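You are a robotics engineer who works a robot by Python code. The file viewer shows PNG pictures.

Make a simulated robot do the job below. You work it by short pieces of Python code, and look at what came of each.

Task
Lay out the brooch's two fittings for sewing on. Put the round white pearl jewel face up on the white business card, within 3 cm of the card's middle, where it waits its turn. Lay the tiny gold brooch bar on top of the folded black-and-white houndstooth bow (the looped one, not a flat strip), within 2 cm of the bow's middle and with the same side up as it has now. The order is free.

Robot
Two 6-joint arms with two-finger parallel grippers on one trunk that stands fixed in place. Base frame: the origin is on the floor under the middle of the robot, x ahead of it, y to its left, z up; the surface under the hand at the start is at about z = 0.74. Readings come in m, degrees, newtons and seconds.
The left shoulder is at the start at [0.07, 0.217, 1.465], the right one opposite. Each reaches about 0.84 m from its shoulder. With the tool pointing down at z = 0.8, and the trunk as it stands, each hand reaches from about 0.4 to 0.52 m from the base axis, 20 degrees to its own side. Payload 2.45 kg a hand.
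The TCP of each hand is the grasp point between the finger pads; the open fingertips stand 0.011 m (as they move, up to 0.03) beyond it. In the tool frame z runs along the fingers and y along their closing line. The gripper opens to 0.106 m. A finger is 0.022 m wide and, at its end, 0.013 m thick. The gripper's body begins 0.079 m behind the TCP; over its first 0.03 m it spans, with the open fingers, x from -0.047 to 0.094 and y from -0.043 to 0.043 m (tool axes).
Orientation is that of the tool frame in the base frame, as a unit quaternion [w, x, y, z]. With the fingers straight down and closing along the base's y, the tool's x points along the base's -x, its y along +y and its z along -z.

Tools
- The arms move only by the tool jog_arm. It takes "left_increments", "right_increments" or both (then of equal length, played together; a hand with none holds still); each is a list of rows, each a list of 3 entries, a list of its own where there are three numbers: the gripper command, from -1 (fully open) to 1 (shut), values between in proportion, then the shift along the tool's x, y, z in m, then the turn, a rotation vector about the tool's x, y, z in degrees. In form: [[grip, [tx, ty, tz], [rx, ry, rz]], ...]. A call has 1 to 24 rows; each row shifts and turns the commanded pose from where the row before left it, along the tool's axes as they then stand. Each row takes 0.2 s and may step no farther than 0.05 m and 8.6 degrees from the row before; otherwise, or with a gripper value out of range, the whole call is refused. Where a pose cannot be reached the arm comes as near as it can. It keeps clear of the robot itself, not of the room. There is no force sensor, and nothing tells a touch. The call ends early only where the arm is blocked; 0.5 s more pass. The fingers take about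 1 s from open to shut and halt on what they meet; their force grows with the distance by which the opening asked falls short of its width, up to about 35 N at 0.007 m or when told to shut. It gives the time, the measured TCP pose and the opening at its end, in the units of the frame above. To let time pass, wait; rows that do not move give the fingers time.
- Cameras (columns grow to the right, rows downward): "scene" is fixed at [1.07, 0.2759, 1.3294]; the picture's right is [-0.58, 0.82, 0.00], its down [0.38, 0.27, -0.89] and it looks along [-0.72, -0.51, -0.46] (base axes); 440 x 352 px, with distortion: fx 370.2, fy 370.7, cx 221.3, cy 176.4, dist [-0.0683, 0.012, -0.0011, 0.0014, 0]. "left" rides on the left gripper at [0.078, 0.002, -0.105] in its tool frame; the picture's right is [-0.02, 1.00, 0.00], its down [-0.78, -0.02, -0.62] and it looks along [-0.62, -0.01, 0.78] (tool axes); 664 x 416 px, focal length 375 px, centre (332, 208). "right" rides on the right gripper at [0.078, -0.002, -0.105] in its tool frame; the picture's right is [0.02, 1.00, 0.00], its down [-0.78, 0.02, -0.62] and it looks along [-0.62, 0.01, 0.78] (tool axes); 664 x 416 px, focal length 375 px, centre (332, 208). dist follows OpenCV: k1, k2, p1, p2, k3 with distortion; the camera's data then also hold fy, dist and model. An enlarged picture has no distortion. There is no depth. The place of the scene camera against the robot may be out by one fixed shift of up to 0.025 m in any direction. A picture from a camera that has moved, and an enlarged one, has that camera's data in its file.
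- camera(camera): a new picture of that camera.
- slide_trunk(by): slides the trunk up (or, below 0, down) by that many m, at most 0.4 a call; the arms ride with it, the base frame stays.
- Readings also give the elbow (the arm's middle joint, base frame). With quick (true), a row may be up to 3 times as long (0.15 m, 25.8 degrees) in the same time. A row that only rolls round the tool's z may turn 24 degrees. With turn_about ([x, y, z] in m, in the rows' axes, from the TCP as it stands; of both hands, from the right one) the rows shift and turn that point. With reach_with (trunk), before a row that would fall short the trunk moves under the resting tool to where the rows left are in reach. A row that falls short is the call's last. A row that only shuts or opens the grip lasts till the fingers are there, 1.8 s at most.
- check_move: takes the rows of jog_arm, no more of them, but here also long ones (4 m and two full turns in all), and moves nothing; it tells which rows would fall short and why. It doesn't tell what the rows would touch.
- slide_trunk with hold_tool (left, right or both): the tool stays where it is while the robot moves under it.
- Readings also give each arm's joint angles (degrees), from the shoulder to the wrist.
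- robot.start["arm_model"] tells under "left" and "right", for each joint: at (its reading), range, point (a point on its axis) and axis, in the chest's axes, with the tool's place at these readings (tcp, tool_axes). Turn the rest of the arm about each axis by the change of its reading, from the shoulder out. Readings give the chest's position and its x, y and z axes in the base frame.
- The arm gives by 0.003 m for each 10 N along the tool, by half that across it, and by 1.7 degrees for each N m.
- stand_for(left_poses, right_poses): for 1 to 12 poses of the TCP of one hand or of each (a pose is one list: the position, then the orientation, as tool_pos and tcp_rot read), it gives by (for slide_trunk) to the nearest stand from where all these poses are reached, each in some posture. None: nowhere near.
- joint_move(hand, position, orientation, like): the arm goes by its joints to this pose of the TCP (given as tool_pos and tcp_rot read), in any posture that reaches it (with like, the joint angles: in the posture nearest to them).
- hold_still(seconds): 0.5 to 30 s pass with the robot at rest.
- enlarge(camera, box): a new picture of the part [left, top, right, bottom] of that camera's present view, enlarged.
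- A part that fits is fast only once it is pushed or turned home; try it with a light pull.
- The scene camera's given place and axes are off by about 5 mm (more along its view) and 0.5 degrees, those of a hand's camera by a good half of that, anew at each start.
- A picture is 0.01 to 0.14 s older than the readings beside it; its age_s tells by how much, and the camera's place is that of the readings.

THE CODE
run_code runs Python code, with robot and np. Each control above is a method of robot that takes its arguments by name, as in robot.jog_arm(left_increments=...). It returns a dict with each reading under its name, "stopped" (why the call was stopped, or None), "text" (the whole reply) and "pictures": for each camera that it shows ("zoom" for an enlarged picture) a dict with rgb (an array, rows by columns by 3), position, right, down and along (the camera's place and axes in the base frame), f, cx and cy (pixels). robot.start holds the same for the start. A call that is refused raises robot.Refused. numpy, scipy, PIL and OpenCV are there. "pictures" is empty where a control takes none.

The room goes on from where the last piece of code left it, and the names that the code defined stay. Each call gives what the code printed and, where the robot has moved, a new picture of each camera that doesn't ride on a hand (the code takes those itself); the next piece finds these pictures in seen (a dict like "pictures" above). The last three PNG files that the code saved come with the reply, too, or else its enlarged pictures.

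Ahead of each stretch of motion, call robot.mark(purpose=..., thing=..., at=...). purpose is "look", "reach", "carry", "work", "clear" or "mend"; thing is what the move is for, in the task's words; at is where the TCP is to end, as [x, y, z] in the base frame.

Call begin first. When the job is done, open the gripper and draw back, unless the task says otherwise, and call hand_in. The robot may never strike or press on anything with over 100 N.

Request:
begin()

```text
The code runs in /workdir/runs/start0.
time_s: 0.0
left_tool_pos: [0.5335, 0.2158, 0.9982]
left_tcp_rot: [-0.001, -0.001, 1.0, 0.0]
left_width: 0.1062
left_joint angles: [21.4, 0.0, 0.0, 77.0, 0.1, -98.3, 0.0]
left_elbow: [0.2061, 0.2185, 1.2012]
right_tool_pos: [0.3242, -0.4797, 0.9995]
right_tcp_rot: [-0.001, 0.0, 1.0, 0.0]
right_width: 0.106
right_joint angles: [-38.9, 82.5, 0.0, 101.2, 73.9, -53.4, 13.9]
right_elbow: [0.0699, -0.5123, 1.4194]
trunk travel left (down, up): [-0.937, 0.003]
chest position: [0.0037, -0.0025, 1.4645]
chest axes: [[1.0, 0.0002, -0.0024], [-0.0002, 1.0, 0.0013], [0.0024, -0.0013, 1.0]]
at 0 s; pictures: scene
```

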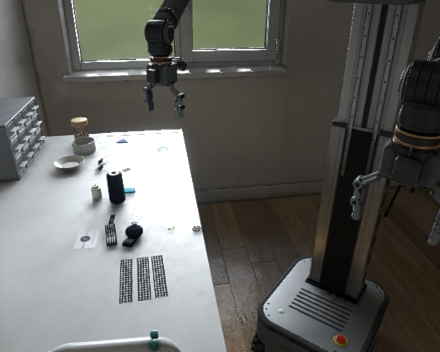

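```python
from PIL import Image
import json
print({k:(v if k not in ('pictures','arm_model') else None) for k,v in robot.start.items()})
print(robot.start['arm_model'])
def sv(p,name):
    Image.fromarray(p['rgb'].astype(np.uint8)).save(name)
def info(p): 
    return {k:v for k,v in p.items() if k!='rgb'}
print(info(robot.start['pictures']['scene']))
r=robot.enlarge(camera='scene',box=[60,170,220,310]); z1=r['pictures']['zoom']; sv(z1,'z1.png'); print(info(z1), z1['rgb'].shape)
r=robot.camera(camera='left'); l0=r['pictures']['left']; sv(l0,'l0.png'); print(info(l0))
r=robot.camera(camera='right'); r0=r['pictures']['right']; sv(r0,'r0.png'); print(info(r0))
```

```text
{'stopped': None, 'text': 'time_s: 0.0\nleft_tool_pos: [0.5335, 0.2158, 0.9982]\nleft_tcp_rot: [-0.001, -0.001, 1.0, 0.0]\nleft_width: 0.1062\nleft_joint angles: [21.4, 0.0, 0.0, 77.0, 0.1, -98.3, 0.0]\nleft_elbow: [0.2061, 0.2185, 1.2012]\nright_tool_pos: [0.3242, -0.4797, 0.9995]\nright_tcp_rot: [-0.001, 0.0, 1.0, 0.0]\nright_width: 0.106\nright_joint angles: [-38.9, 82.5, 0.0, 101.2, 73.9, -53.4, 13.9]\nright_elbow: [0.0699, -0.5123, 1.4194]\ntrunk travel left (down, up): [-0.937, 0.003]\nchest position: [0.0037, -0.0025, 1.4645]\nchest axes: [[1.0, 0.0002, -0.0024], [-0.0002, 1.0, 0.0013], [0.0024, -0.0013, 1.0]]', 'time_s': 0.0, 'left_tool_pos': [0.5335, 0.2158, 0.9982], 'left_tcp_rot': [-0.001, -0.001, 1.0, 0.0], 'left_width': 0.1062, 'left_joint angles': [21.4, 0.0, 0.0, 77.0, 0.1, -98.3, 0.0], 'left_elbow': [0.2061, 0.2185, 1.2012], 'right_tool_pos': [0.3242, -0.4797, 0.9995], 'right_tcp_rot': [-0.001, 0.0, 1.0, 0.0], 'right_width': 0.106, 'right_joint angles': [-38.9, 82.5, 0.0, 101.2, 73.9, -53.4, 13.9], 'right_elbow': [0.0699, -0.5123, 1.4194], 'trunk travel left (down, up)': [-0.937, 0.003], 'chest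 position': [0.0037, -0.0025, 1.4645], 'chest axes': [[1.0, 0.0002, -0.0024], [-0.0002, 1.0, 0.0013], [0.0024, -0.0013, 1.0]], 'pictures': None, 'arm_model': None}
{'left': {'at': [21.4, 0.05, 0.0, 77.03, 0.05, -98.35, -0.01], 'range': [[-66.0, 170.0], [-23.0, 147.0], [0.0, 0.0], [2.0, 144.0], [-164.0, 164.0], [-115.0, 55.0], [-172.0, 172.0]], 'point': [[0.0665, 0.1495, 0.0004], [0.0665, 0.2185, 0.0003], [0.0993, 0.2185, -0.0827], [0.2033, 0.2184, -0.2657], [0.3097, 0.2185, -0.2795], [0.5265, 0.2185, -0.2469], [0.5267, 0.2185, -0.3019]], 'axis': [[0.0, -1.0, 0.0013], [0.9302, 0.0005, 0.367], [0.0, 0.0, 0.0], [0.0003, -1.0, 0.0005], [-0.9889, -0.0004, -0.1489], [0.0002, -1.0, 0.0015], [-0.0037, 0.0015, 1.0]], 'slides': [False, False, False, False, False, False, False], 'tcp': [0.5273, 0.2182, -0.4639], 'tool_axes': [[-1.0, 0.0, -0.0037], [0.0, 1.0, -0.0015], [0.0037, -0.0015, -1.0]]}, 'right': {'at': [-38.86, 82.46, 0.0, 101.22, 73.93, -53.4, 13.88], 'range': [[-66.0, 170.0], [-23.0, 147.0], [0.0, 0.0], [2.0, 144.0], [-164.0, 164.0], [-115.0, 55.0], [-172.0, 172.0]], 'point': [[0.0665, -0.1458, 0.0008], [0.0665, -0.2148, 0.0009], [0.0592, -0.3033, -0.0082], [0.0652, -0.5099, -0.0477], [0.1479, -0.5189, -0.1155], [0.3192, -0.4767, -0.2458], [0.3193, -0.4768, -0.3008]], 'axis': [[0.0, -1.0, 0.0013], [-0.7802, 0.0008, 0.6256], [0.0, 0.0, 0.0], [0.6202, -0.1303, 0.7736], [0.7812, 0.1921, -0.594], [0.2401, -0.9707, 0.0019], [0.0032, -0.0011, -1.0]], 'slides': [False, False, False, False, False, False, False], 'tcp': [0.3199, -0.477, -0.4628], 'tool_axes': [[-1.0, -0.0003, -0.0032], [-0.0003, 1.0, -0.0011], [0.0032, -0.0011, -1.0]]}}
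{'position': array([1.07  , 0.2759, 1.3294]), 'right': array([-0.5776,  0.8163,  0.    ]), 'down': array([ 0.3773,  0.2669, -0.8868]), 'along': array([-0.7239, -0.5122, -0.4621]), 'f': 370.2, 'cx': 221.3, 'cy': 176.4, 'fy': 370.7, 'dist': array([-0.0683,  0.012 , -0.0011,  0.0014,  0.    ]), 'model': 'radial', 'age_s': 0.029}
{'position': array([1.07  , 0.2759, 1.3294]), 'right': array([-0.5776,  0.8163,  0.    ]), 'down': array([ 0.3773,  0.2669, -0.8868]), 'along': array([-0.7239, -0.5122, -0.4621]), 'f': 907.0, 'cx': 424.0, 'cy': 15.5, 'age_s': 0.029} (351, 440, 3)
{'position': array([0.4536, 0.2153, 1.1045]), 'right': array([2.110e-02, 9.998e-01, 6.000e-04]), 'down': array([ 0.7838, -0.0169,  0.6207]), 'along': array([ 0.6206, -0.0126, -0.784 ]), 'f': 375.4, 'cx': 332.0, 'cy': 208.0, 'age_s': 0.023}
{'position': array([ 0.2472, -0.4809,  1.1053]), 'right': array([-2.280e-02,  9.998e-01,  5.000e-04]), 'down': array([0.7849, 0.0176, 0.6194]), 'along': array([ 0.6192,  0.0144, -0.7851]), 'f': 375.4, 'cx': 332.0, 'cy': 208.0, 'age_s': 0.021}
at 0 s; pictures: z1.png, l0.png, r0.png
```

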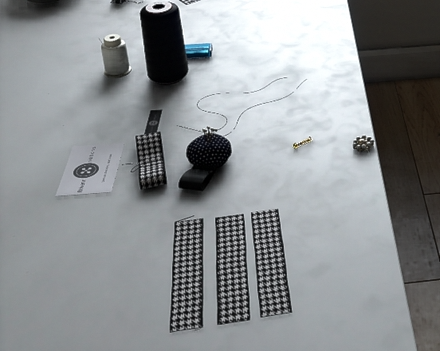

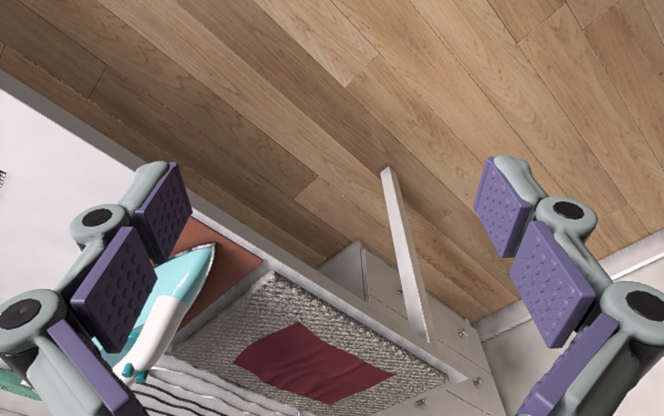

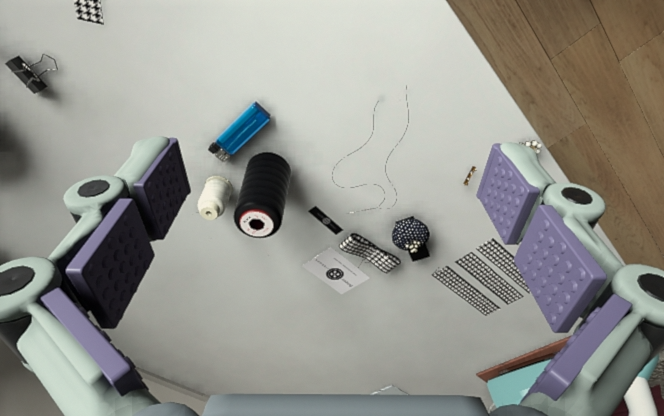

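```python
def zoom(cam,box,name):
    r=robot.enlarge(camera=cam,box=box); z=r['pictures']['zoom']; sv(z,name); return z
zr1=zoom('right',[440,120,560,195],'zr1.png')
zr2=zoom('right',[290,195,450,300],'zr2.png')
zs1=zoom('scene',[155,205,215,253],'zs1.png')
print(info(zr1),info(zr2),info(zs1), zr1['rgb'].shape)
```

```text
{'position': array([ 0.2472, -0.4809,  1.1053]), 'right': array([-2.280e-02,  9.998e-01,  5.000e-04]), 'down': array([0.7849, 0.0176, 0.6194]), 'along': array([ 0.6192,  0.0144, -0.7851]), 'f': 2077.5, 'cx': -597.6, 'cy': 487.4, 'age_s': 0.021} {'position': array([ 0.2472, -0.4809,  1.1053]), 'right': array([-2.280e-02,  9.998e-01,  5.000e-04]), 'down': array([0.7849, 0.0176, 0.6194]), 'along': array([ 0.6192,  0.0144, -0.7851]), 'f': 1487.5, 'cx': 181.4, 'cy': 51.5, 'age_s': 0.021} {'position': array([1.07  , 0.2759, 1.3294]), 'right': array([-0.5776,  0.8163,  0.    ]), 'down': array([ 0.3773,  0.2669, -0.8868]), 'along': array([-0.7239, -0.5122, -0.4621]), 'f': 2681.7, 'cx': 484.3, 'cy': -207.3, 'age_s': 0.029} (416, 664, 3)
at 0 s; pictures: zr1.png, zr2.png, zs1.png
```

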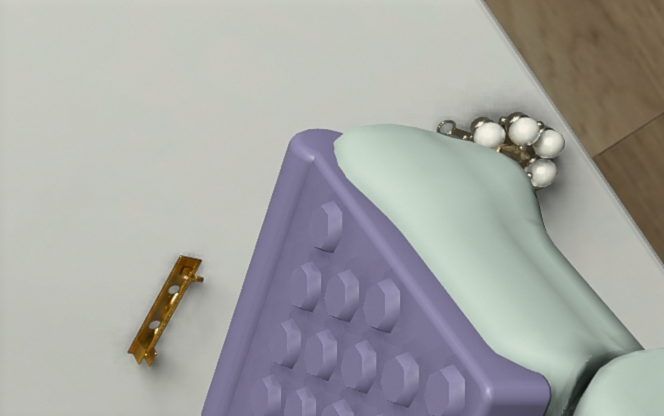

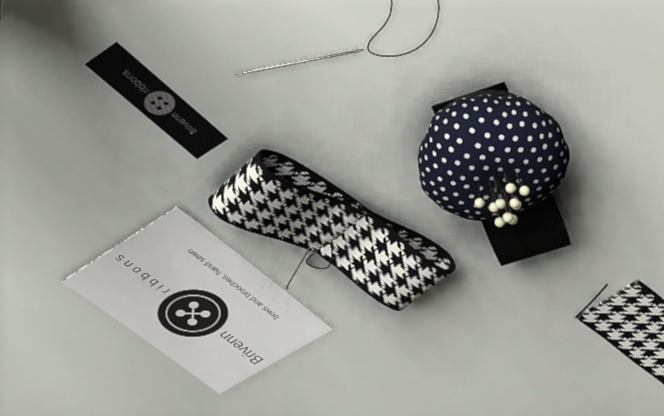

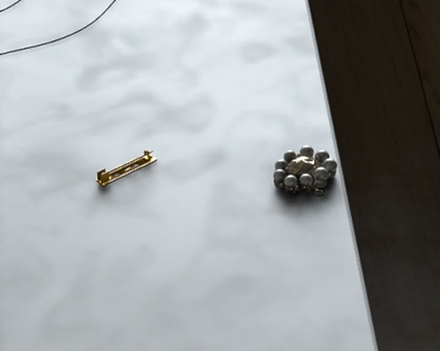

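```python
def ray(p,u,v):
    d=p['along']+p['right']*(u-p['cx'])/p['f']+p['down']*(v-p['cy'])/p.get('fy',p['f'])
    return np.array(p['position']),d/np.linalg.norm(d)
def onz(p,u,v,z):
    o,d=ray(p,u,v); return o+d*(z-o[2])/d[2]
def tri(*obs):
    A=np.zeros((3,3));b=np.zeros(3);rs=[]
    for p,u,v in obs:
        o,d=ray(p,u,v);M=np.eye(3)-np.outer(d,d);A+=M;b+=M@o;rs.append((o,M))
    x=np.linalg.solve(A,b)
    return x.round(4),[round(float(np.linalg.norm(M@(x-o))),4) for o,M in rs]
def proj(p,X):
    d=np.array(X)-p['position']; z=d@p['along']
    return np.array([p['cx']+p['f']*(d@p['right'])/z,p['cy']+p.get('fy',p['f'])*(d@p['down'])/z])
zs2=zoom('scene',[70,205,150,269],'zs2.png')
print('bar',tri((zr1,165,310),(zs1,127,169)))
print('jewel',tri((zr1,505,160),(zs1,305,170)))
for n,(u,v) in dict(bar1=(190,258),bar2=(138,358),jew=(505,160)).items(): print(n,onz(zr1,u,v,0.74))
for n,(u,v) in dict(c1=(177,206),c2=(333,328),c3=(220,393),c4=(62,280),b1=(235,185),b2=(425,285)).items(): print(n,onz(zr2,u,v,0.74))
zs3=zoom('scene',[182,216,212,240],'zs3.png')
zr3=zoom('right',[330,220,410,282],'zr3.png')
```

```text
bar (array([ 0.4788, -0.3125,  0.7425]), [0.0055, 0.0055])
jewel (array([ 0.4424, -0.2552,  0.7437]), [0.0045, 0.0045])
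bar1 [ 0.4714759  -0.31330302  0.74      ]
bar2 [ 0.49660485 -0.31796291  0.74      ]
jew [ 0.44731107 -0.25642728  0.74      ]
c1 [ 0.60237592 -0.47417416  0.74      ]
c2 [ 0.66313704 -0.41570074  0.74      ]
c3 [ 0.70109696 -0.45567958  0.74      ]
c4 [ 0.63982336 -0.51433289  0.74      ]
b1 [ 0.59213383 -0.45485752  0.74      ]
b2 [ 0.63952765 -0.38482266  0.74      ]
at 0 s; pictures: zs2.png, zs3.png, zr3.png
```

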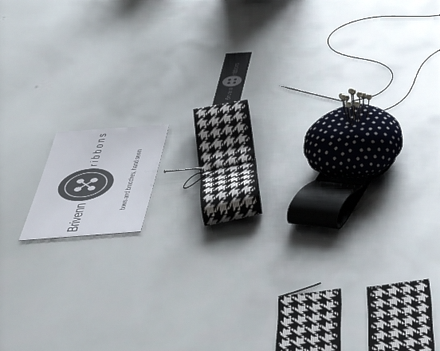

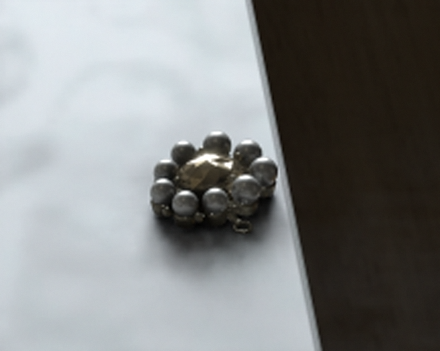

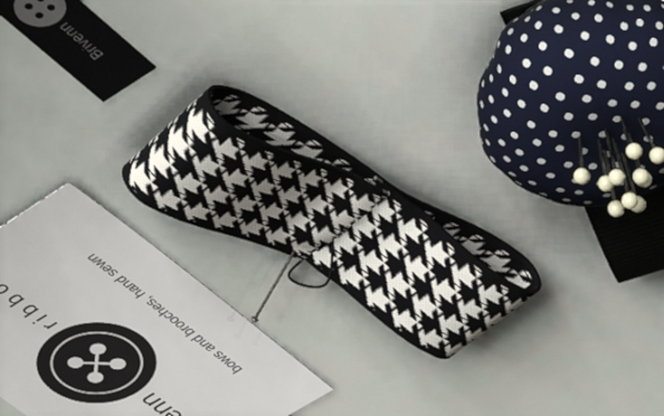

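```python
za=zoom('scene',[40,105,190,200],'za.png')
zb=zoom('scene',[94,212,134,252],'zb.png')
zc=zoom('right',[448,160,492,188],'zc.png')
```

```text
at 0 s; pictures: za.png, zb.png, zc.png
```

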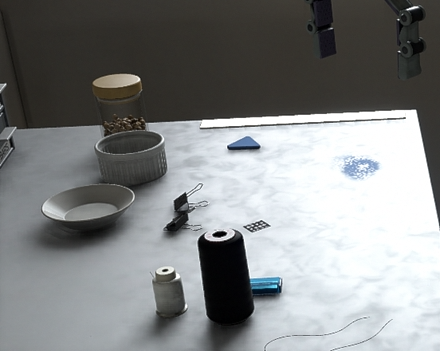

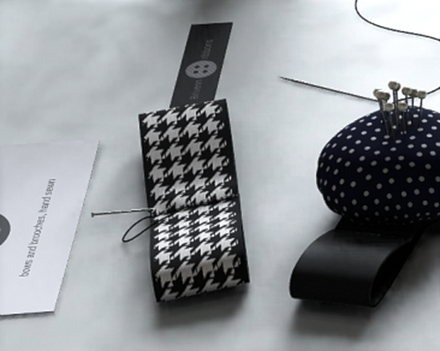

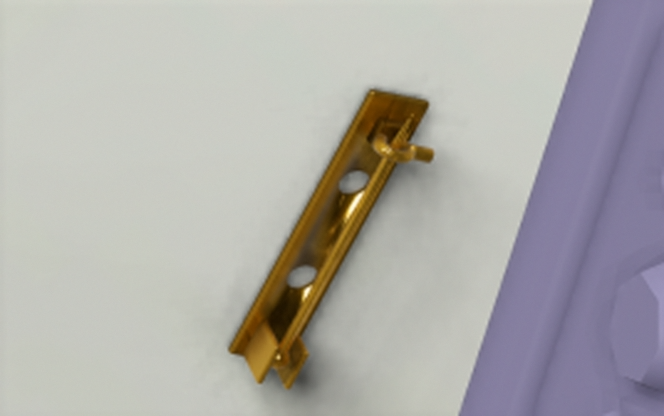

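```python
from scipy.spatial.transform import Rotation as Rot, Slerp
from scipy.optimize import least_squares
AM=robot.start['arm_model']['right']
CH=np.array(robot.start['chest position']); CA=np.array(robot.start['chest axes'])
def fk(q,dz=0):
    R=np.eye(3);t=np.zeros(3);pts=[]
    for i in range(7):
        a=np.array(AM['axis'][i]);p=np.array(AM['point'][i])
        pts.append(R@p+t)
        if np.linalg.norm(a)<.5: continue
        Ri=Rot.from_rotvec(a/np.linalg.norm(a)*np.radians(q[i]-AM['at'][i])).as_matrix()
        t=R@(p-Ri@p)+t;R=R@Ri
    P=R@np.array(AM['tcp'])+t; Rt=R@np.array(AM['tool_axes']).T
    W=lambda x:CA.T@x+CH+[0,0,dz]
    return W(P),CA.T@Rt,[W(x) for x in pts]
idx=[0,1,3,4,5,6]
lo=np.array(AM['range'])[idx,0];hi=np.array(AM['range'])[idx,1]
def ik(P,R,dz,q0):
    def f(x):
        q=np.zeros(7);q[idx]=x;p,r,_=fk(q,dz)
        return np.r_[(p-P),0.2*Rot.from_matrix(r@R.T).as_rotvec()]
    s=least_squares(f,np.clip(np.array(q0)[idx],lo+.01,hi-.01),bounds=(lo,hi))
    q=np.zeros(7);q[idx]=s.x
    return q,np.linalg.norm(s.fun)
R0=np.diag([-1.,1,-1])
def ori(yaw,lean=0,side=0):
    # yaw about base z; lean: fingers tip outward (along the hand's forward direction)
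    return (Rot.from_euler('z',yaw,degrees=True)*Rot.from_euler('y',-lean,degrees=True)*Rot.from_euler('x',side,degrees=True)).as_matrix()@R0
def quat(R):
    x=Rot.from_matrix(R).as_quat(); return [float(x[3]),float(x[0]),float(x[1]),float(x[2])]
def mat(q): return Rot.from_quat([q[1],q[2],q[3],q[0]]).as_matrix()
print(ori(0,10)[:,2])
print('edge',onz(r0,448,0,.74),onz(zr1,482,0,.74),onz(zr1,664,292,.74),onz(l0,0,90,.74),onz(l0,260,265,.74))
print('cone',onz(r0,268,172,.74),onz(r0,257,222,.82), 'cushion',onz(r0,410,234,.76))
q=np.array(AM['at'])
for dz in np.arange(0,-0.45,-0.06):
    q,e=ik(np.array([0.3242,-0.4797,0.9995]),R0,dz,q);print(round(dz,2),q.round(0),round(e,4),fk(q,dz)[2][3].round(3))
```

```text
[ 0.17364818  0.         -0.98480775]
edge [ 0.30459833 -0.37935719  0.74      ] [ 0.4134059  -0.27282016  0.74      ] [ 0.47751495 -0.21229763  0.74      ] [ 0.58589807 -0.11640692  0.74      ] [0.84224323 0.10596989 0.74      ]
cone [ 0.48414205 -0.54912514  0.74      ] [ 0.49166726 -0.5500408   0.82      ] cushion [ 0.55840612 -0.37697185  0.76      ]
0.0 [-37.  80.   0. 101.  72. -56.  13.] 0.0 [ 0.062 -0.51   1.404]
-0.06 [-35.  90.   0. 102.  82. -61.  15.] 0.0259 [ 0.095 -0.515  1.388]
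-0.12 [-24.  90.   0. 103.  85. -76.  14.] 0.0467 [ 0.097 -0.515  1.333]
-0.18 [-14.  90.   0. 104.  88. -89.  14.] 0.0599 [ 0.099 -0.515  1.278]
-0.24 [  -3.   90.    0.  104.   91. -101.   14.] 0.0657 [ 0.1   -0.515  1.224]
-0.3 [   9.   90.    0.  104.   93. -111.   15.] 0.0636 [ 0.1   -0.515  1.169]
-0.36 [  17.   95.    0.  103.  100. -115.   14.] 0.0536 [ 0.092 -0.514  1.137]
-0.42 [  22.  102.    0.  102.  107. -115.   13.] 0.0379 [ 0.074 -0.508  1.115]
at 0 s; pictures: none, as the robot has not moved
```

```python
poses={'jew_hi':([0.43,-0.26,0.95],ori(-46,10)),'jew_mid':([0.435,-0.25,0.83],ori(-46,10)),'jew':([0.445,-0.26,0.755],ori(-46,10)),
'card':([0.647,-0.46,0.755],ori(-46,10)),'card_hi':([0.63,-0.445,0.83],ori(-46,10)),
'bar_hi':([0.484,-0.316,0.83],ori(-10,0)),'bar':([0.484,-0.316,0.755],ori(-10,0)),
'bar90':([0.484,-0.316,0.755],ori(-100,0)),
'bow56':([0.615,-0.42,0.765],ori(56,0)),'bow-34':([0.615,-0.42,0.765],ori(-34,0)),'bow_hi':([0.615,-0.42,0.82],ori(56,0))}
for dz in (-0.2,-0.25,-0.3,-0.35,-0.4):
    print('dz',dz)
    for n,(P,R) in poses.items():
        q,e=ik(np.array(P),R,dz,[20,20,0,70,10,-90,0]);print('  ',n,q.round(0),round(e,4),fk(q,dz)[2][3].round(3))
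```

```text
dz -0.2
   jew_hi [   2.   10.    0.  126.    4. -115.   49.] 0.0258 [ 0.11  -0.271  0.973]
   jew_mid [  -1.    2.    0.  110.   -6. -102.   45.] 0.0 [ 0.094 -0.225  0.967]
   jew [ -1.   3.   0.  96.  -4. -89.  46.] 0.0 [ 0.095 -0.233  0.967]
   card [ 55.  19.   0.  11.   7. -53.  28.] 0.0294 [ 0.317 -0.314  1.126]
   card_hi [ 49.  20.   0.  33.   8. -75.  30.] 0.0 [ 0.302 -0.319  1.105]
   bar_hi [  13.   18.    0.   91.   18. -104.   10.] 0.0 [ 0.164 -0.308  0.996]
   bar [ 13.  15.   0.  79.  14. -92.   7.] 0.0 [ 0.162 -0.293  0.99 ]
   bar90 [ 13.  15.   0.  79.  14. -92.  97.] 0.0 [ 0.162 -0.293  0.99 ]
   bow56 [ 56.  18.   0.  11.  11. -65. -75.] 0.017 [ 0.321 -0.311  1.132]
   bow-34 [ 56.  18.   0.  11.  11. -65.  15.] 0.017 [ 0.321 -0.311  1.132]
   bow_hi [ 61.  19.   0.  11.   9. -74. -75.] 0.001 [ 0.331 -0.314  1.156]
dz -0.25
   jew_hi [   5.   34.    0.  131.   38. -115.   69.] 0.041 [ 0.122 -0.385  0.973]
   jew_mid [   2.    2.    0.  116.   -6. -111.   44.] 0.0 [ 0.11  -0.226  0.919]
   jew [ -0.   4.   0. 104.  -4. -97.  46.] 0.0 [ 0.099 -0.236  0.918]
   card [ 59.  20.   0.  11.   6. -61.  27.] 0.013 [ 0.326 -0.318  1.098]
   card_hi [ 47.  22.   0.  45.   9. -86.  31.] 0.0 [ 0.293 -0.327  1.048]
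   bar_hi [  16.   20.    0.   97.   21. -112.   12.] 0.0 [ 0.174 -0.319  0.953]
   bar [  13.   17.    0.   87.   17. -100.    9.] 0.0 [ 0.162 -0.303  0.943]
   bar90 [  13.   17.    0.   87.   17. -100.   99.] 0.0 [ 0.162 -0.303  0.943]
   bow56 [ 61.  19.   0.  11.  10. -73. -75.] 0.0023 [ 0.33  -0.314  1.103]
   bow-34 [ 61.  19.   0.  11.  10. -73.  15.] 0.0023 [ 0.33  -0.314  1.103]
   bow_hi [ 52.  21.   0.  36.  13. -90. -73.] 0.0 [ 0.308 -0.322  1.067]
dz -0.3
   jew_hi [  11.   46.    0.  134.   54. -115.   79.] 0.0479 [ 0.139 -0.432  0.969]
   jew_mid [   4.    0.    0.  122.   -9. -115.   42.] 0.0146 [ 0.118 -0.219  0.87 ]
   jew [   2.    4.    0.  111.   -3. -106.   45.] 0.0 [ 0.111 -0.24   0.869]
   card [ 64.  20.   0.  11.   4. -68.  27.] 0.0001 [ 0.335 -0.321  1.071]
   card_hi [ 48.  23.   0.  52.  10. -94.  31.] 0.0 [ 0.294 -0.333  1.004]
   bar_hi [  17.   25.    0.  102.   28. -115.   16.] 0.0122 [ 0.176 -0.341  0.914]
   bar [  14.   19.    0.   94.   19. -108.   11.] 0.0 [ 0.168 -0.314  0.899]
   bar90 [  14.   19.    0.   94.   19. -108.  101.] 0.0 [ 0.169 -0.313  0.899]
   bow56 [ 52.  21.   0.  35.  12. -89. -73.] 0.0 [ 0.309 -0.322  1.017]
   bow-34 [ 52.  21.   0.  35.  12. -89.  17.] 0.0 [ 0.309 -0.322  1.017]
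   bow_hi [ 52.  22.   0.  45.  14. -99. -71.] 0.0 [ 0.305 -0.328  1.017]
dz -0.35
   jew_hi [  18.   54.    0.  135.   67. -115.   86.] 0.0542 [ 0.153 -0.459  0.959]
   jew_mid [   4.   23.    0.  129.   24. -115.   60.] 0.0412 [ 0.118 -0.331  0.843]
   jew [   6.    5.    0.  116.   -2. -115.   45.] 0.0003 [ 0.13  -0.243  0.823]
   card [ 56.  22.   0.  35.   7. -84.  28.] 0.0 [ 0.315 -0.328  0.983]
   card_hi [  51.   24.    0.   56.   10. -101.   31.] 0.0 [ 0.3   -0.337  0.966]
   bar_hi [  17.   33.    0.  108.   41. -115.   23.] 0.0292 [ 0.172 -0.379  0.885]
   bar [  17.   21.    0.   99.   23. -115.   14.] 0.0015 [ 0.18  -0.325  0.858]
   bar90 [  17.   21.    0.   99.   23. -115.  104.] 0.0015 [ 0.18  -0.324  0.858]
   bow56 [ 52.  22.   0.  45.  13. -98. -71.] 0.0 [ 0.305 -0.327  0.966]
   bow-34 [ 52.  22.   0.  45.  13. -98.  19.] 0.0 [ 0.305 -0.327  0.966]
   bow_hi [  54.   23.    0.   50.   14. -106.  -71.] 0.0 [ 0.309 -0.332  0.977]
dz -0.4
   jew_hi [  26.   60.    0.  134.   77. -115.   89.] 0.0623 [ 0.162 -0.475  0.944]
   jew_mid [   9.   39.    0.  133.   47. -115.   75.] 0.0512 [ 0.135 -0.406  0.842]
   jew [   5.    7.    0.  123.   -1. -115.   45.] 0.0272 [ 0.126 -0.251  0.773]
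   card [ 56.  23.   0.  43.   8. -92.  29.] 0.0 [ 0.314 -0.333  0.937]
   card_hi [  55.   24.    0.   58.    9. -106.   30.] 0.0 [ 0.31  -0.339  0.933]
   bar_hi [  19.   41.    0.  113.   53. -115.   30.] 0.0414 [ 0.172 -0.414  0.864]
   bar [  17.   29.    0.  106.   34. -115.   20.] 0.0215 [ 0.174 -0.359  0.823]
   bar90 [  17.   29.    0.  106.   34. -115.  110.] 0.0215 [ 0.174 -0.359  0.823]
   bow56 [  53.   23.    0.   50.   14. -105.  -71.] 0.0 [ 0.309 -0.332  0.925]
   bow-34 [  53.   23.    0.   50.   14. -105.   19.] 0.0 [ 0.309 -0.332  0.925]
   bow_hi [  58.   23.    0.   53.   13. -112.  -71.] 0.0 [ 0.317 -0.334  0.943]
at 0 s; pictures: none, as the robot has not moved
```

```python
state={'P':np.array(robot.start['right_tool_pos']),'R':mat(robot.start['right_tcp_rot']),'g':-1.0,'q':robot.start['right_joint angles']}
def upd(r):
    state['P']=np.array(r['right_tool_pos']);state['R']=mat(r['right_tcp_rot']);state['q']=r['right_joint angles'];state['w']=r['right_width']
    print('t',r['time_s'],'stopped',r['stopped'],'P',state['P'],'zaxis',state['R'][:,2].round(4),'yaxis',state['R'][:,1].round(4),'w',r['right_width'],'q',state['q'],'elbow',r['right_elbow'],'chest',r['chest position'])
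def gw(w): return float(np.clip(1-2*w/0.106,-1,1))
def rows_from(seq,P=None,R=None):
    P=state['P'] if P is None else P;R=state['R'] if R is None else R;rows=[]
    for p,r,g in seq:
        t=R.T@(np.array(p)-P);w=np.degrees(Rot.from_matrix(R.T@r).as_rotvec())
        rows.append([float(g),[float(x) for x in t],[float(x) for x in w]]);P=np.array(p);R=r
    return rows
def ease(n):
    s=np.arange(1,n+1)/n
    return 0.35*s+0.65*(3*s**2-2*s**3)
def bez(ctrl,R1,g1,n,R0_=None,g0=None,rs=(0,1)):
    ctrl=[np.array(c,float) for c in ctrl];Ra=state['R'] if R0_ is None else R0_;g0=state['g'] if g0 is None else g0
    def B(s):
        c=ctrl
        while len(c)>1:c=[(1-s)*a+s*b for a,b in zip(c[:-1],c[1:])]
        return c[0]
    sl=Slerp([0,1],Rot.from_matrix([Ra,R1]))
    return [(B(s),sl(float(np.clip((s-rs[0])/(rs[1]-rs[0]),0,1))).as_matrix(),g0+(g1-g0)*min(1,s*1.3)) for s in ease(n)]
def mx(rows): return round(max(np.linalg.norm(r[1]) for r in rows),4),round(max(np.linalg.norm(r[2]) for r in rows),2)
def go(seq):
    rows=rows_from(seq);r=robot.jog_arm(right_increments=rows);state['g']=seq[-1][2];upd(r);return r
RJ=ori(-46,12)
HJ=np.array([0.443,-0.261,0.755])-RJ[:,2]*0.065
print(HJ)
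seq=bez([state['P'],[0.41,-0.28,0.95],HJ],RJ,gw(0.05),11)
rows=rows_from(seq);print(mx(rows))
print(robot.check_move(right_increments=rows)['text'])
q=state['q']
for p,r,g in seq:
    q,e=ik(p,r,0,q);print(p.round(3),q.round(0),round(e,4))
for dz in np.arange(0,-0.31,-0.05):
    q,e=ik(HJ,RJ,dz,q);print(round(dz,2),q.round(0),round(e,4),fk(q,dz)[2][3].round(3))
print(robot.stand_for(right_poses=[list(HJ)+quat(RJ),[0.648,-0.461,0.77]+quat(RJ),[0.484,-0.316,0.81]+quat(ori(-10)),[0.615,-0.42,0.775]+quat(ori(56))])['text'])
```

```text
[ 0.43361221 -0.25127865  0.81857959]
(np.float64(0.0397), np.float64(5.71))
every row is in reach
[ 0.332 -0.461  0.995] [-30.  69.   0. 102.  63. -65.  15.] 0.0
[ 0.344 -0.434  0.986] [-23.  58.   0. 103.  53. -73.  17.] 0.0
[ 0.358 -0.402  0.975] [-18.  46.   0. 104.  42. -80.  20.] 0.0
[ 0.373 -0.369  0.959] [-14.  34.   0. 103.  31. -84.  22.] 0.0
[ 0.388 -0.337  0.94 ] [-11.  24.   0. 100.  20. -84.  24.] 0.0
[ 0.401 -0.31   0.918] [ -8.  15.   0.  96.  11. -82.  28.] 0.0
[ 0.412 -0.288  0.895] [ -6.   9.   0.  90.   4. -78.  32.] 0.0
[ 0.421 -0.271  0.871] [ -4.   5.   0.  84.  -2. -73.  37.] 0.0
[ 0.427 -0.261  0.849] [ -2.   2.   0.  78.  -5. -69.  42.] 0.0
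[ 0.431 -0.254  0.831] [  0.   1.   0.  72.  -8. -65.  47.] 0.0
[ 0.434 -0.251  0.819] [  2.   0.   0.  68. -10. -62.  50.] 0.0
0.0 [  2.   0.   0.  68. -10. -62.  50.] 0.0 [ 0.109 -0.218  1.168]
-0.05 [ -2.   0.   0.  82.  -9. -72.  48.] 0.0 [ 0.09  -0.219  1.117]
-0.1 [ -4.   0.   0.  93.  -8. -81.  47.] 0.0 [ 0.08  -0.219  1.066]
-0.15 [ -4.   0.   0. 102.  -8. -90.  46.] 0.0 [ 0.079 -0.219  1.016]
-0.2 [ -3.   0.   0. 110.  -8. -98.  44.] 0.0 [ 0.085 -0.219  0.966]
-0.25 [  -0.    0.    0.  116.   -9. -107.   43.] 0.0 [ 0.099 -0.22   0.917]
-0.3 [   3.    0.    0.  121.  -10. -115.   41.] 0.0038 [ 0.117 -0.218  0.87 ]
by: None
at 0 s; pictures: scene
```

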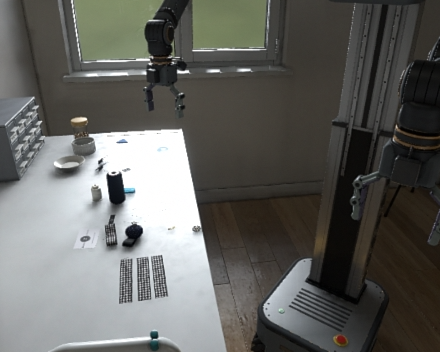

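```python
def sf(*ps):
    return robot.stand_for(right_poses=[[float(x) for x in p]+quat(R) for p,R in ps])['text']
for lean in (8,12,15,20,25):
    print('card lean',lean,sf(([0.648,-0.461,0.76],ori(-46,lean))),sf(([0.642,-0.456,0.76],ori(-46,lean))), 'with jewel', sf(([0.648,-0.461,0.76],ori(-46,lean)),([0.443,-0.261,0.76],ori(-46,lean)),([0.443,-0.261,0.79],ori(-46,lean))))
print('bow',sf(([0.615,-0.42,0.775],ori(56))),sf(([0.615,-0.42,0.775],ori(-34))))
print('bow+bar',sf(([0.615,-0.42,0.775],ori(56)),([0.484,-0.316,0.76],ori(-10))),sf(([0.615,-0.42,0.775],ori(56)),([0.484,-0.316,0.79],ori(-10))),sf(([0.615,-0.42,0.775],ori(56)),([0.484,-0.316,0.81],ori(-10))))
```

```text
card lean 8 by: None by: None with jewel by: None
card lean 12 by: -0.5 by: -0.5 with jewel by: None
card lean 15 by: -0.5 by: -0.5 with jewel by: None
card lean 20 by: -0.5 by: -0.5 with jewel by: None
card lean 25 by: -0.5 by: -0.5 with jewel by: -0.3
bow by: -0.4 by: -0.4
bow+bar by: None by: None by: None
at 0 s; pictures: scene
```

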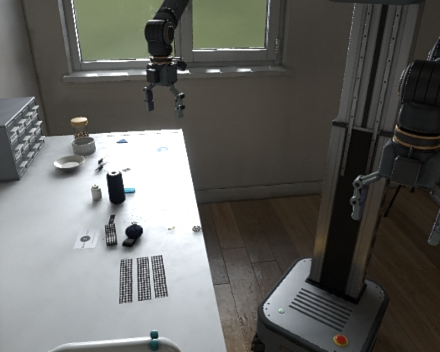

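```python
def chk(*ps,dz=0):
    seq=[(np.array(p)+[0,0,-dz],R,0) for p,R in ps]
    return robot.check_move(right_increments=rows_from(seq))['text']
for dz in (-0.26,-0.29,-0.32,-0.35):
    print('== dz',dz)
    print('hover',chk((HJ,RJ),dz=dz))
    print('card',chk(([0.443,-0.261,0.76],RJ),([0.55,-0.36,0.83],RJ),([0.646,-0.459,0.757],RJ),dz=dz))
    print('bow',chk(([0.484,-0.316,0.80],ori(-10)),([0.484,-0.316,0.765],ori(-10)),([0.55,-0.37,0.83],ori(20)),([0.615,-0.42,0.775],ori(56)),dz=dz))
```

```text
== dz -0.26
hover every row is in reach
card right hand would fall short: row 3 (row 3: the arm is stretched; short by 0.003 m and 0.0 degrees; the last pose is in reach with the trunk moved by -0.05 m; with reach_with the robot looks for a place from which the rows are in reach)
bow every row is in reach
== dz -0.29
hover every row is in reach
card every row is in reach
bow every row is in reach
== dz -0.32
hover right hand would fall short: row 1 (row 1: joint 5 at its end (1 is at the shoulder); short by 0.048 m and 8.0 degrees; no clear posture reaches the last pose from here; it does with the tool turned by [15.0, 0.0, 2.0] degrees about the base axes; with reach_with the robot looks for a place from which the rows are in reach)
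card every row is in reach
bow right hand would fall short: row 1 (row 1: joint 5 at its end (1 is at the shoulder); short by 0.021 m and 1.0 degrees; another posture of the arm reaches the last pose; with reach_with the robot looks for a place from which the rows are in reach)
== dz -0.35
hover right hand would fall short: row 1 (row 1: joint 5 at its end (1 is at the shoulder); short by 0.07 m and 11.0 degrees; no clear posture reaches the last pose from here; it does with the tool turned by [10.0, -11.0, 3.0] degrees about the base axes; with reach_with the robot looks for a place from which the rows are in reach)
card right hand would fall short: row 2 (row 2: joint 5 at its end (1 is at the shoulder); short by 0.132 m and 0.0 degrees; another posture of the arm reaches the last pose; with reach_with the robot looks for a place from which the rows are in reach)
bow right hand would fall short: row 1, 2, 3, 4 (row 1: joint 5 at its end (1 is at the shoulder); short by 0.047 m and 2.0 degrees; another posture of the arm reaches the last pose; with reach_with the robot looks for a place from which the rows are in reach)
at 0 s; pictures: scene
```

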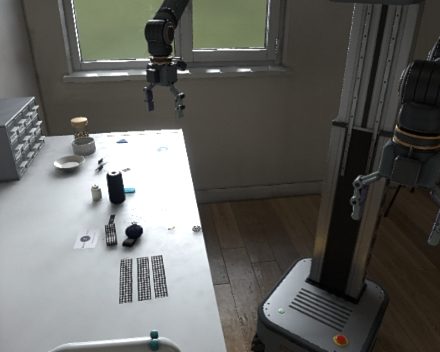

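```python
HJ=np.array([0.443,-0.261,0.755])-RJ[:,2]*0.06
robot.mark(purpose='reach',thing='round white pearl jewel',at=[0.443,-0.261,0.762])
r=go(bez([state['P'],[0.41,-0.28,0.95],HJ],RJ,gw(0.05),11))
r=robot.slide_trunk(by=-0.285,hold_tool='right');upd(r);print(r['text'])
views=[]
def shot(name):
    r=robot.camera(camera='right');p=r['pictures']['right'];sv(p,name);p['P']=state['P'].copy();p['R']=state['R'].copy();print(info(p));return p
r1=shot('r1.png')
```

```text
t 3.2 stopped None P [ 0.4338 -0.2518  0.8137] zaxis [ 0.1453 -0.1462 -0.9785] yaxis [0.7211 0.6928 0.0035] w 0.0498 q [1.5, 0.3, 0.0, 68.2, -9.4, -61.3, 50.0] elbow [0.1056, -0.2188, 1.1691] chest [0.0052, -0.0002, 1.4646]
t 8.0 stopped None P [ 0.4352 -0.2496  0.8153] zaxis [ 0.1453 -0.1462 -0.9785] yaxis [0.7211 0.6928 0.0035] w 0.0498 q [1.8, 0.7, 0.0, 119.8, -8.4, -112.7, 42.2] elbow [0.109, -0.2195, 0.8836] chest [0.0027, -0.0, 1.1832]
time_s: 8.0
left_tool_pos: [0.531, 0.2163, 0.7133]
left_tcp_rot: [-0.001, -0.001, 1.0, 0.0]
left_width: 0.1062
left_joint angles: [21.4, 0.0, 0.0, 76.7, -0.1, -98.1, 0.0]
left_elbow: [0.2062, 0.2204, 0.9163]
right_tool_pos: [0.4352, -0.2496, 0.8153]
right_tcp_rot: [0.096, 0.39, 0.915, -0.039]
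right_width: 0.0498
right_joint angles: [1.8, 0.7, 0.0, 119.8, -8.4, -112.7, 42.2]
right_elbow: [0.109, -0.2195, 0.8836]
trunk travel left (down, up): [-0.652, 0.288]
chest position: [0.0027, -0.0, 1.1832]
chest axes: [[1.0, 0.0, -0.0027], [0.0, 1.0, 0.0], [0.0027, 0.0, 1.0]]
{'position': array([ 0.365 , -0.1814,  0.9032]), 'right': array([7.048e-01, 7.094e-01, 1.000e-04]), 'down': array([ 0.4513, -0.4486,  0.7714]), 'along': array([ 0.5472, -0.5436, -0.6364]), 'f': 375.4, 'cx': 332.0, 'cy': 208.0, 'age_s': 0.04, 'P': array([ 0.4352, -0.2496,  0.8153]), 'R': array([[-0.677388  ,  0.72114329,  0.14525099],
       [ 0.70616822,  0.69277705, -0.14624093],
       [-0.20608722,  0.00350978, -0.97852733]])}
at 8 s; pictures: scene, r1.png
```

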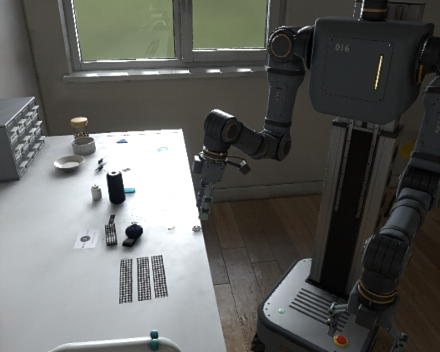

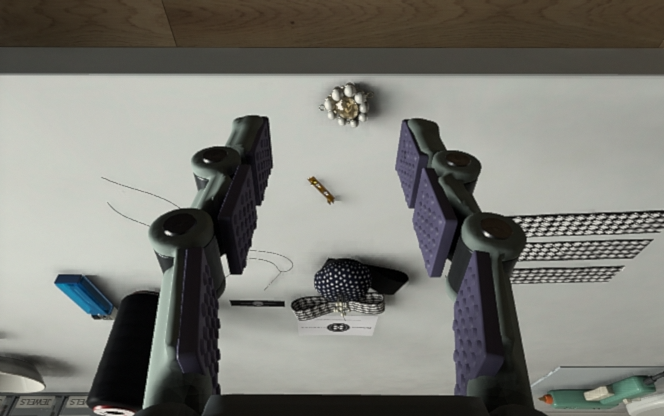

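```python
j1=zoom('right',[305,78,385,128],'j1.png')
b1=zoom('right',[289,170,353,210],'b1.png')
f1=zoom('scene',[170,190,230,238],'f1.png')
```

```text
at 8 s; pictures: j1.png, b1.png, f1.png
```

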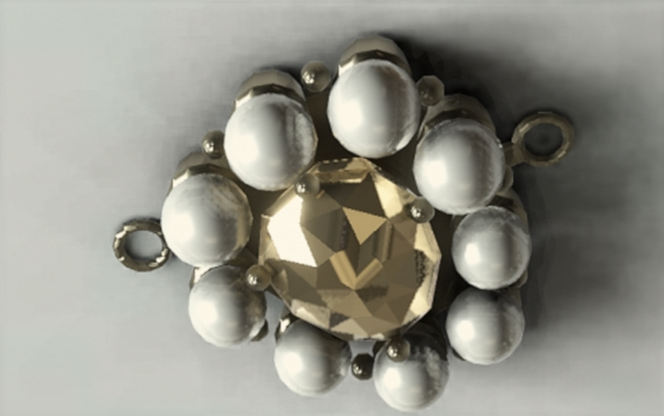

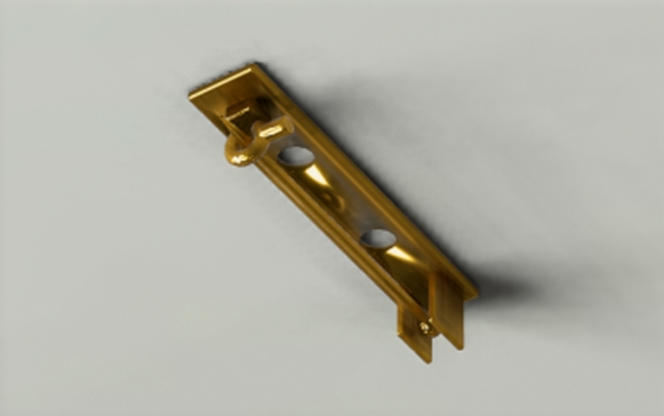

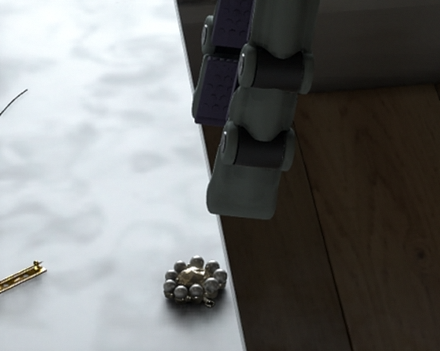

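```python
w1=zoom('right',[282,272,394,342],'w1.png')
t1=zoom('right',[215,100,455,250],'t1.png')
```

```text
at 8 s; pictures: w1.png, t1.png
```

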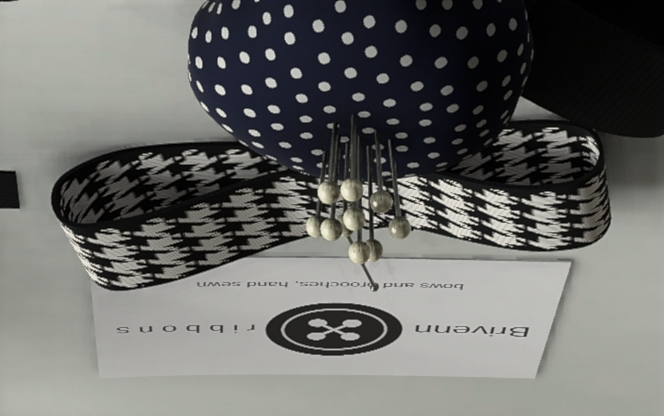

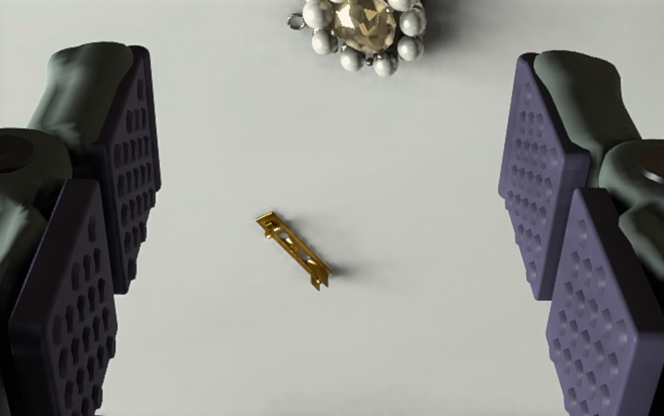

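```python
pairs={'hole1':((zc,354,181),(b1,296,155)),'hole2':((zc,302,276),(b1,378,238)),'cornA':((zc,371,90),(b1,189,97)),'cornB':((zc,429,100),(b1,255,62)),
'ear1':((zc,261,383),(b1,429,363)),'ear2':((zc,290,389),(b1,461,350)),
'c2':((zr2,333,328),(w1,572,260)),'c3':((zr2,220,393),(w1,537,378)),'c4':((zr2,62,280),(w1,100,377)),'logo':((zr2,192,314),(w1,335,329)),
'lab1':((zr2,228,139),(w1,17,171)),'lab2':((zr2,198,158),(w1,20,208)),'ring':((zr1,447,128),(j1,142,244)),'pinhead':((zr3,255,319),(w1,374,288)),
'pearl':((zr1,489,136),(j1,205,219)),'pearl2':((zr1,524,131),(j1,269,142)),'pearl3':((zr1,549,144),(j1,372,108)),'pearl4':((zr1,541,173),(j1,458,167))}
for n,o in pairs.items(): print(n,tri(*o))
def tool(p,X,ref): return ref['R'].T@(np.array(X)-ref['P'])
print('cam in tool',tool(r1,r1['position'],r1))
# finger pad corners on planes y=+-w/2
def ontooly(p,u,v,y,ref):
    o,d=ray(p,u,v);o=ref['R'].T@(o-ref['P']);d=ref['R'].T@d
    return (o+d*(y-o[1])/d[1]).round(4)
for u,v,y in [(149,48,-1),(161,188,-1),(519,55,1),(499,192,1),(128,292,-1),(535,298,1)]:
    print((u,v),ontooly(t1,u,v,y*0.0249,r1))
```

```text
hole1 (array([ 0.4828, -0.3128,  0.737 ]), [0.0015, 0.0015])
hole2 (array([ 0.4917, -0.3147,  0.7371]), [0.0015, 0.0015])
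cornA (array([ 0.4745, -0.3137,  0.7371]), [0.0016, 0.0016])
cornB (array([ 0.4755, -0.3088,  0.7368]), [0.0015, 0.0015])
ear1 (array([ 0.499 , -0.3174,  0.7416]), [0.0015, 0.0015])
ear2 (array([ 0.4995, -0.315 ,  0.7416]), [0.0015, 0.0015])
c2 (array([ 0.6686, -0.4146,  0.7369]), [0.0013, 0.0013])
c3 (array([ 0.7068, -0.455 ,  0.7372]), [0.0014, 0.0014])
c4 (array([ 0.6439, -0.5143,  0.738 ]), [0.0014, 0.0014])
logo (array([ 0.662 , -0.4672,  0.7367]), [0.0011, 0.0011])
lab1 (array([ 0.5759, -0.4576,  0.7369]), [0.0012, 0.0012])
lab2 (array([ 0.5844, -0.4673,  0.7373]), [0.0014, 0.0014])
ring (array([ 0.4438, -0.2682,  0.7368]), [0.0015, 0.0015])
pinhead (array([ 0.6377, -0.4345,  0.7455]), [0.0013, 0.0013])
pearl (array([ 0.4431, -0.2619,  0.7412]), [0.0015, 0.0015])
pearl2 (array([ 0.4419, -0.2553,  0.7412]), [0.0016, 0.0016])
pearl3 (array([ 0.4446, -0.2494,  0.7413]), [0.0015, 0.0015])
pearl4 (array([ 0.4512, -0.2485,  0.7412]), [0.0015, 0.0015])
cam in tool [ 0.07759824 -0.00306835 -0.1061828 ]
(149, 48) [ 0.0165 -0.0249  0.0239]
(161, 188) [-0.0055 -0.0249  0.0237]
(519, 55) [0.0166 0.0249 0.0238]
(499, 192) [-0.0049  0.0249  0.0233]
(128, 292) [-0.0011 -0.0249 -0.0068]
(535, 298) [-0.0012  0.0249 -0.0063]
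at 8 s; pictures: none, as the robot has not moved
```

```python
f2=zoom('scene',[190,200,220,236],'f2.png')
t2=zoom('right',[385,112,465,212],'t2.png')
t3=zoom('right',[205,112,285,212],'t3.png')
print(f2['rgb'].shape,t2['rgb'].shape)
```

```text
(351, 440, 3) (416, 664, 3)
at 8 s; pictures: f2.png, t2.png, t3.png
```

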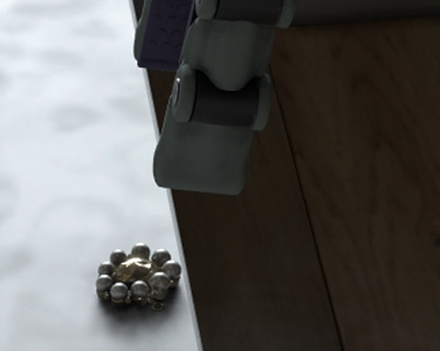

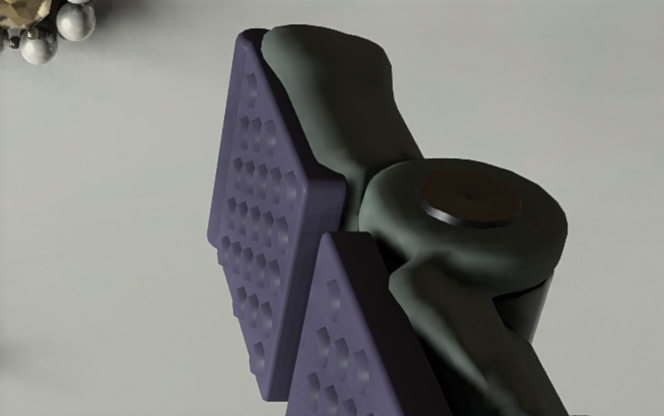

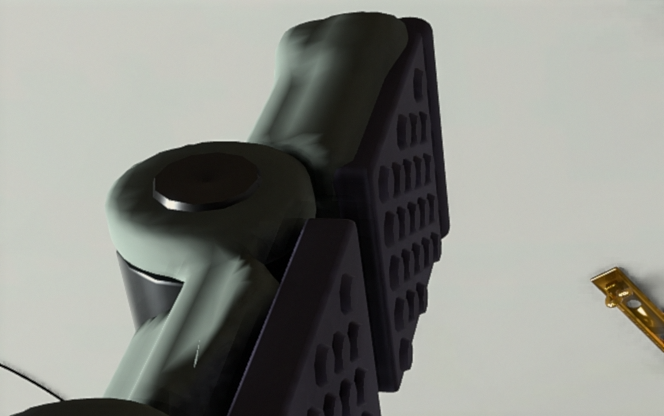

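```python
s4=zoom('scene',[161,220,181,236],'s4.png')
s5=zoom('scene',[70,222,110,254],'s5.png')
im=Image.fromarray(r0['rgb'].astype(np.uint8))
a=im.crop((120,125,220,250)).resize((500,625),Image.BICUBIC);b=im.crop((460,125,560,250)).resize((500,625),Image.BICUBIC)
c=Image.new('RGB',(1000,625));c.paste(a,(0,0));c.paste(b,(500,0));c.save('c.png')
```

```text
at 8 s; pictures: s4.png, s5.png, c.png
```

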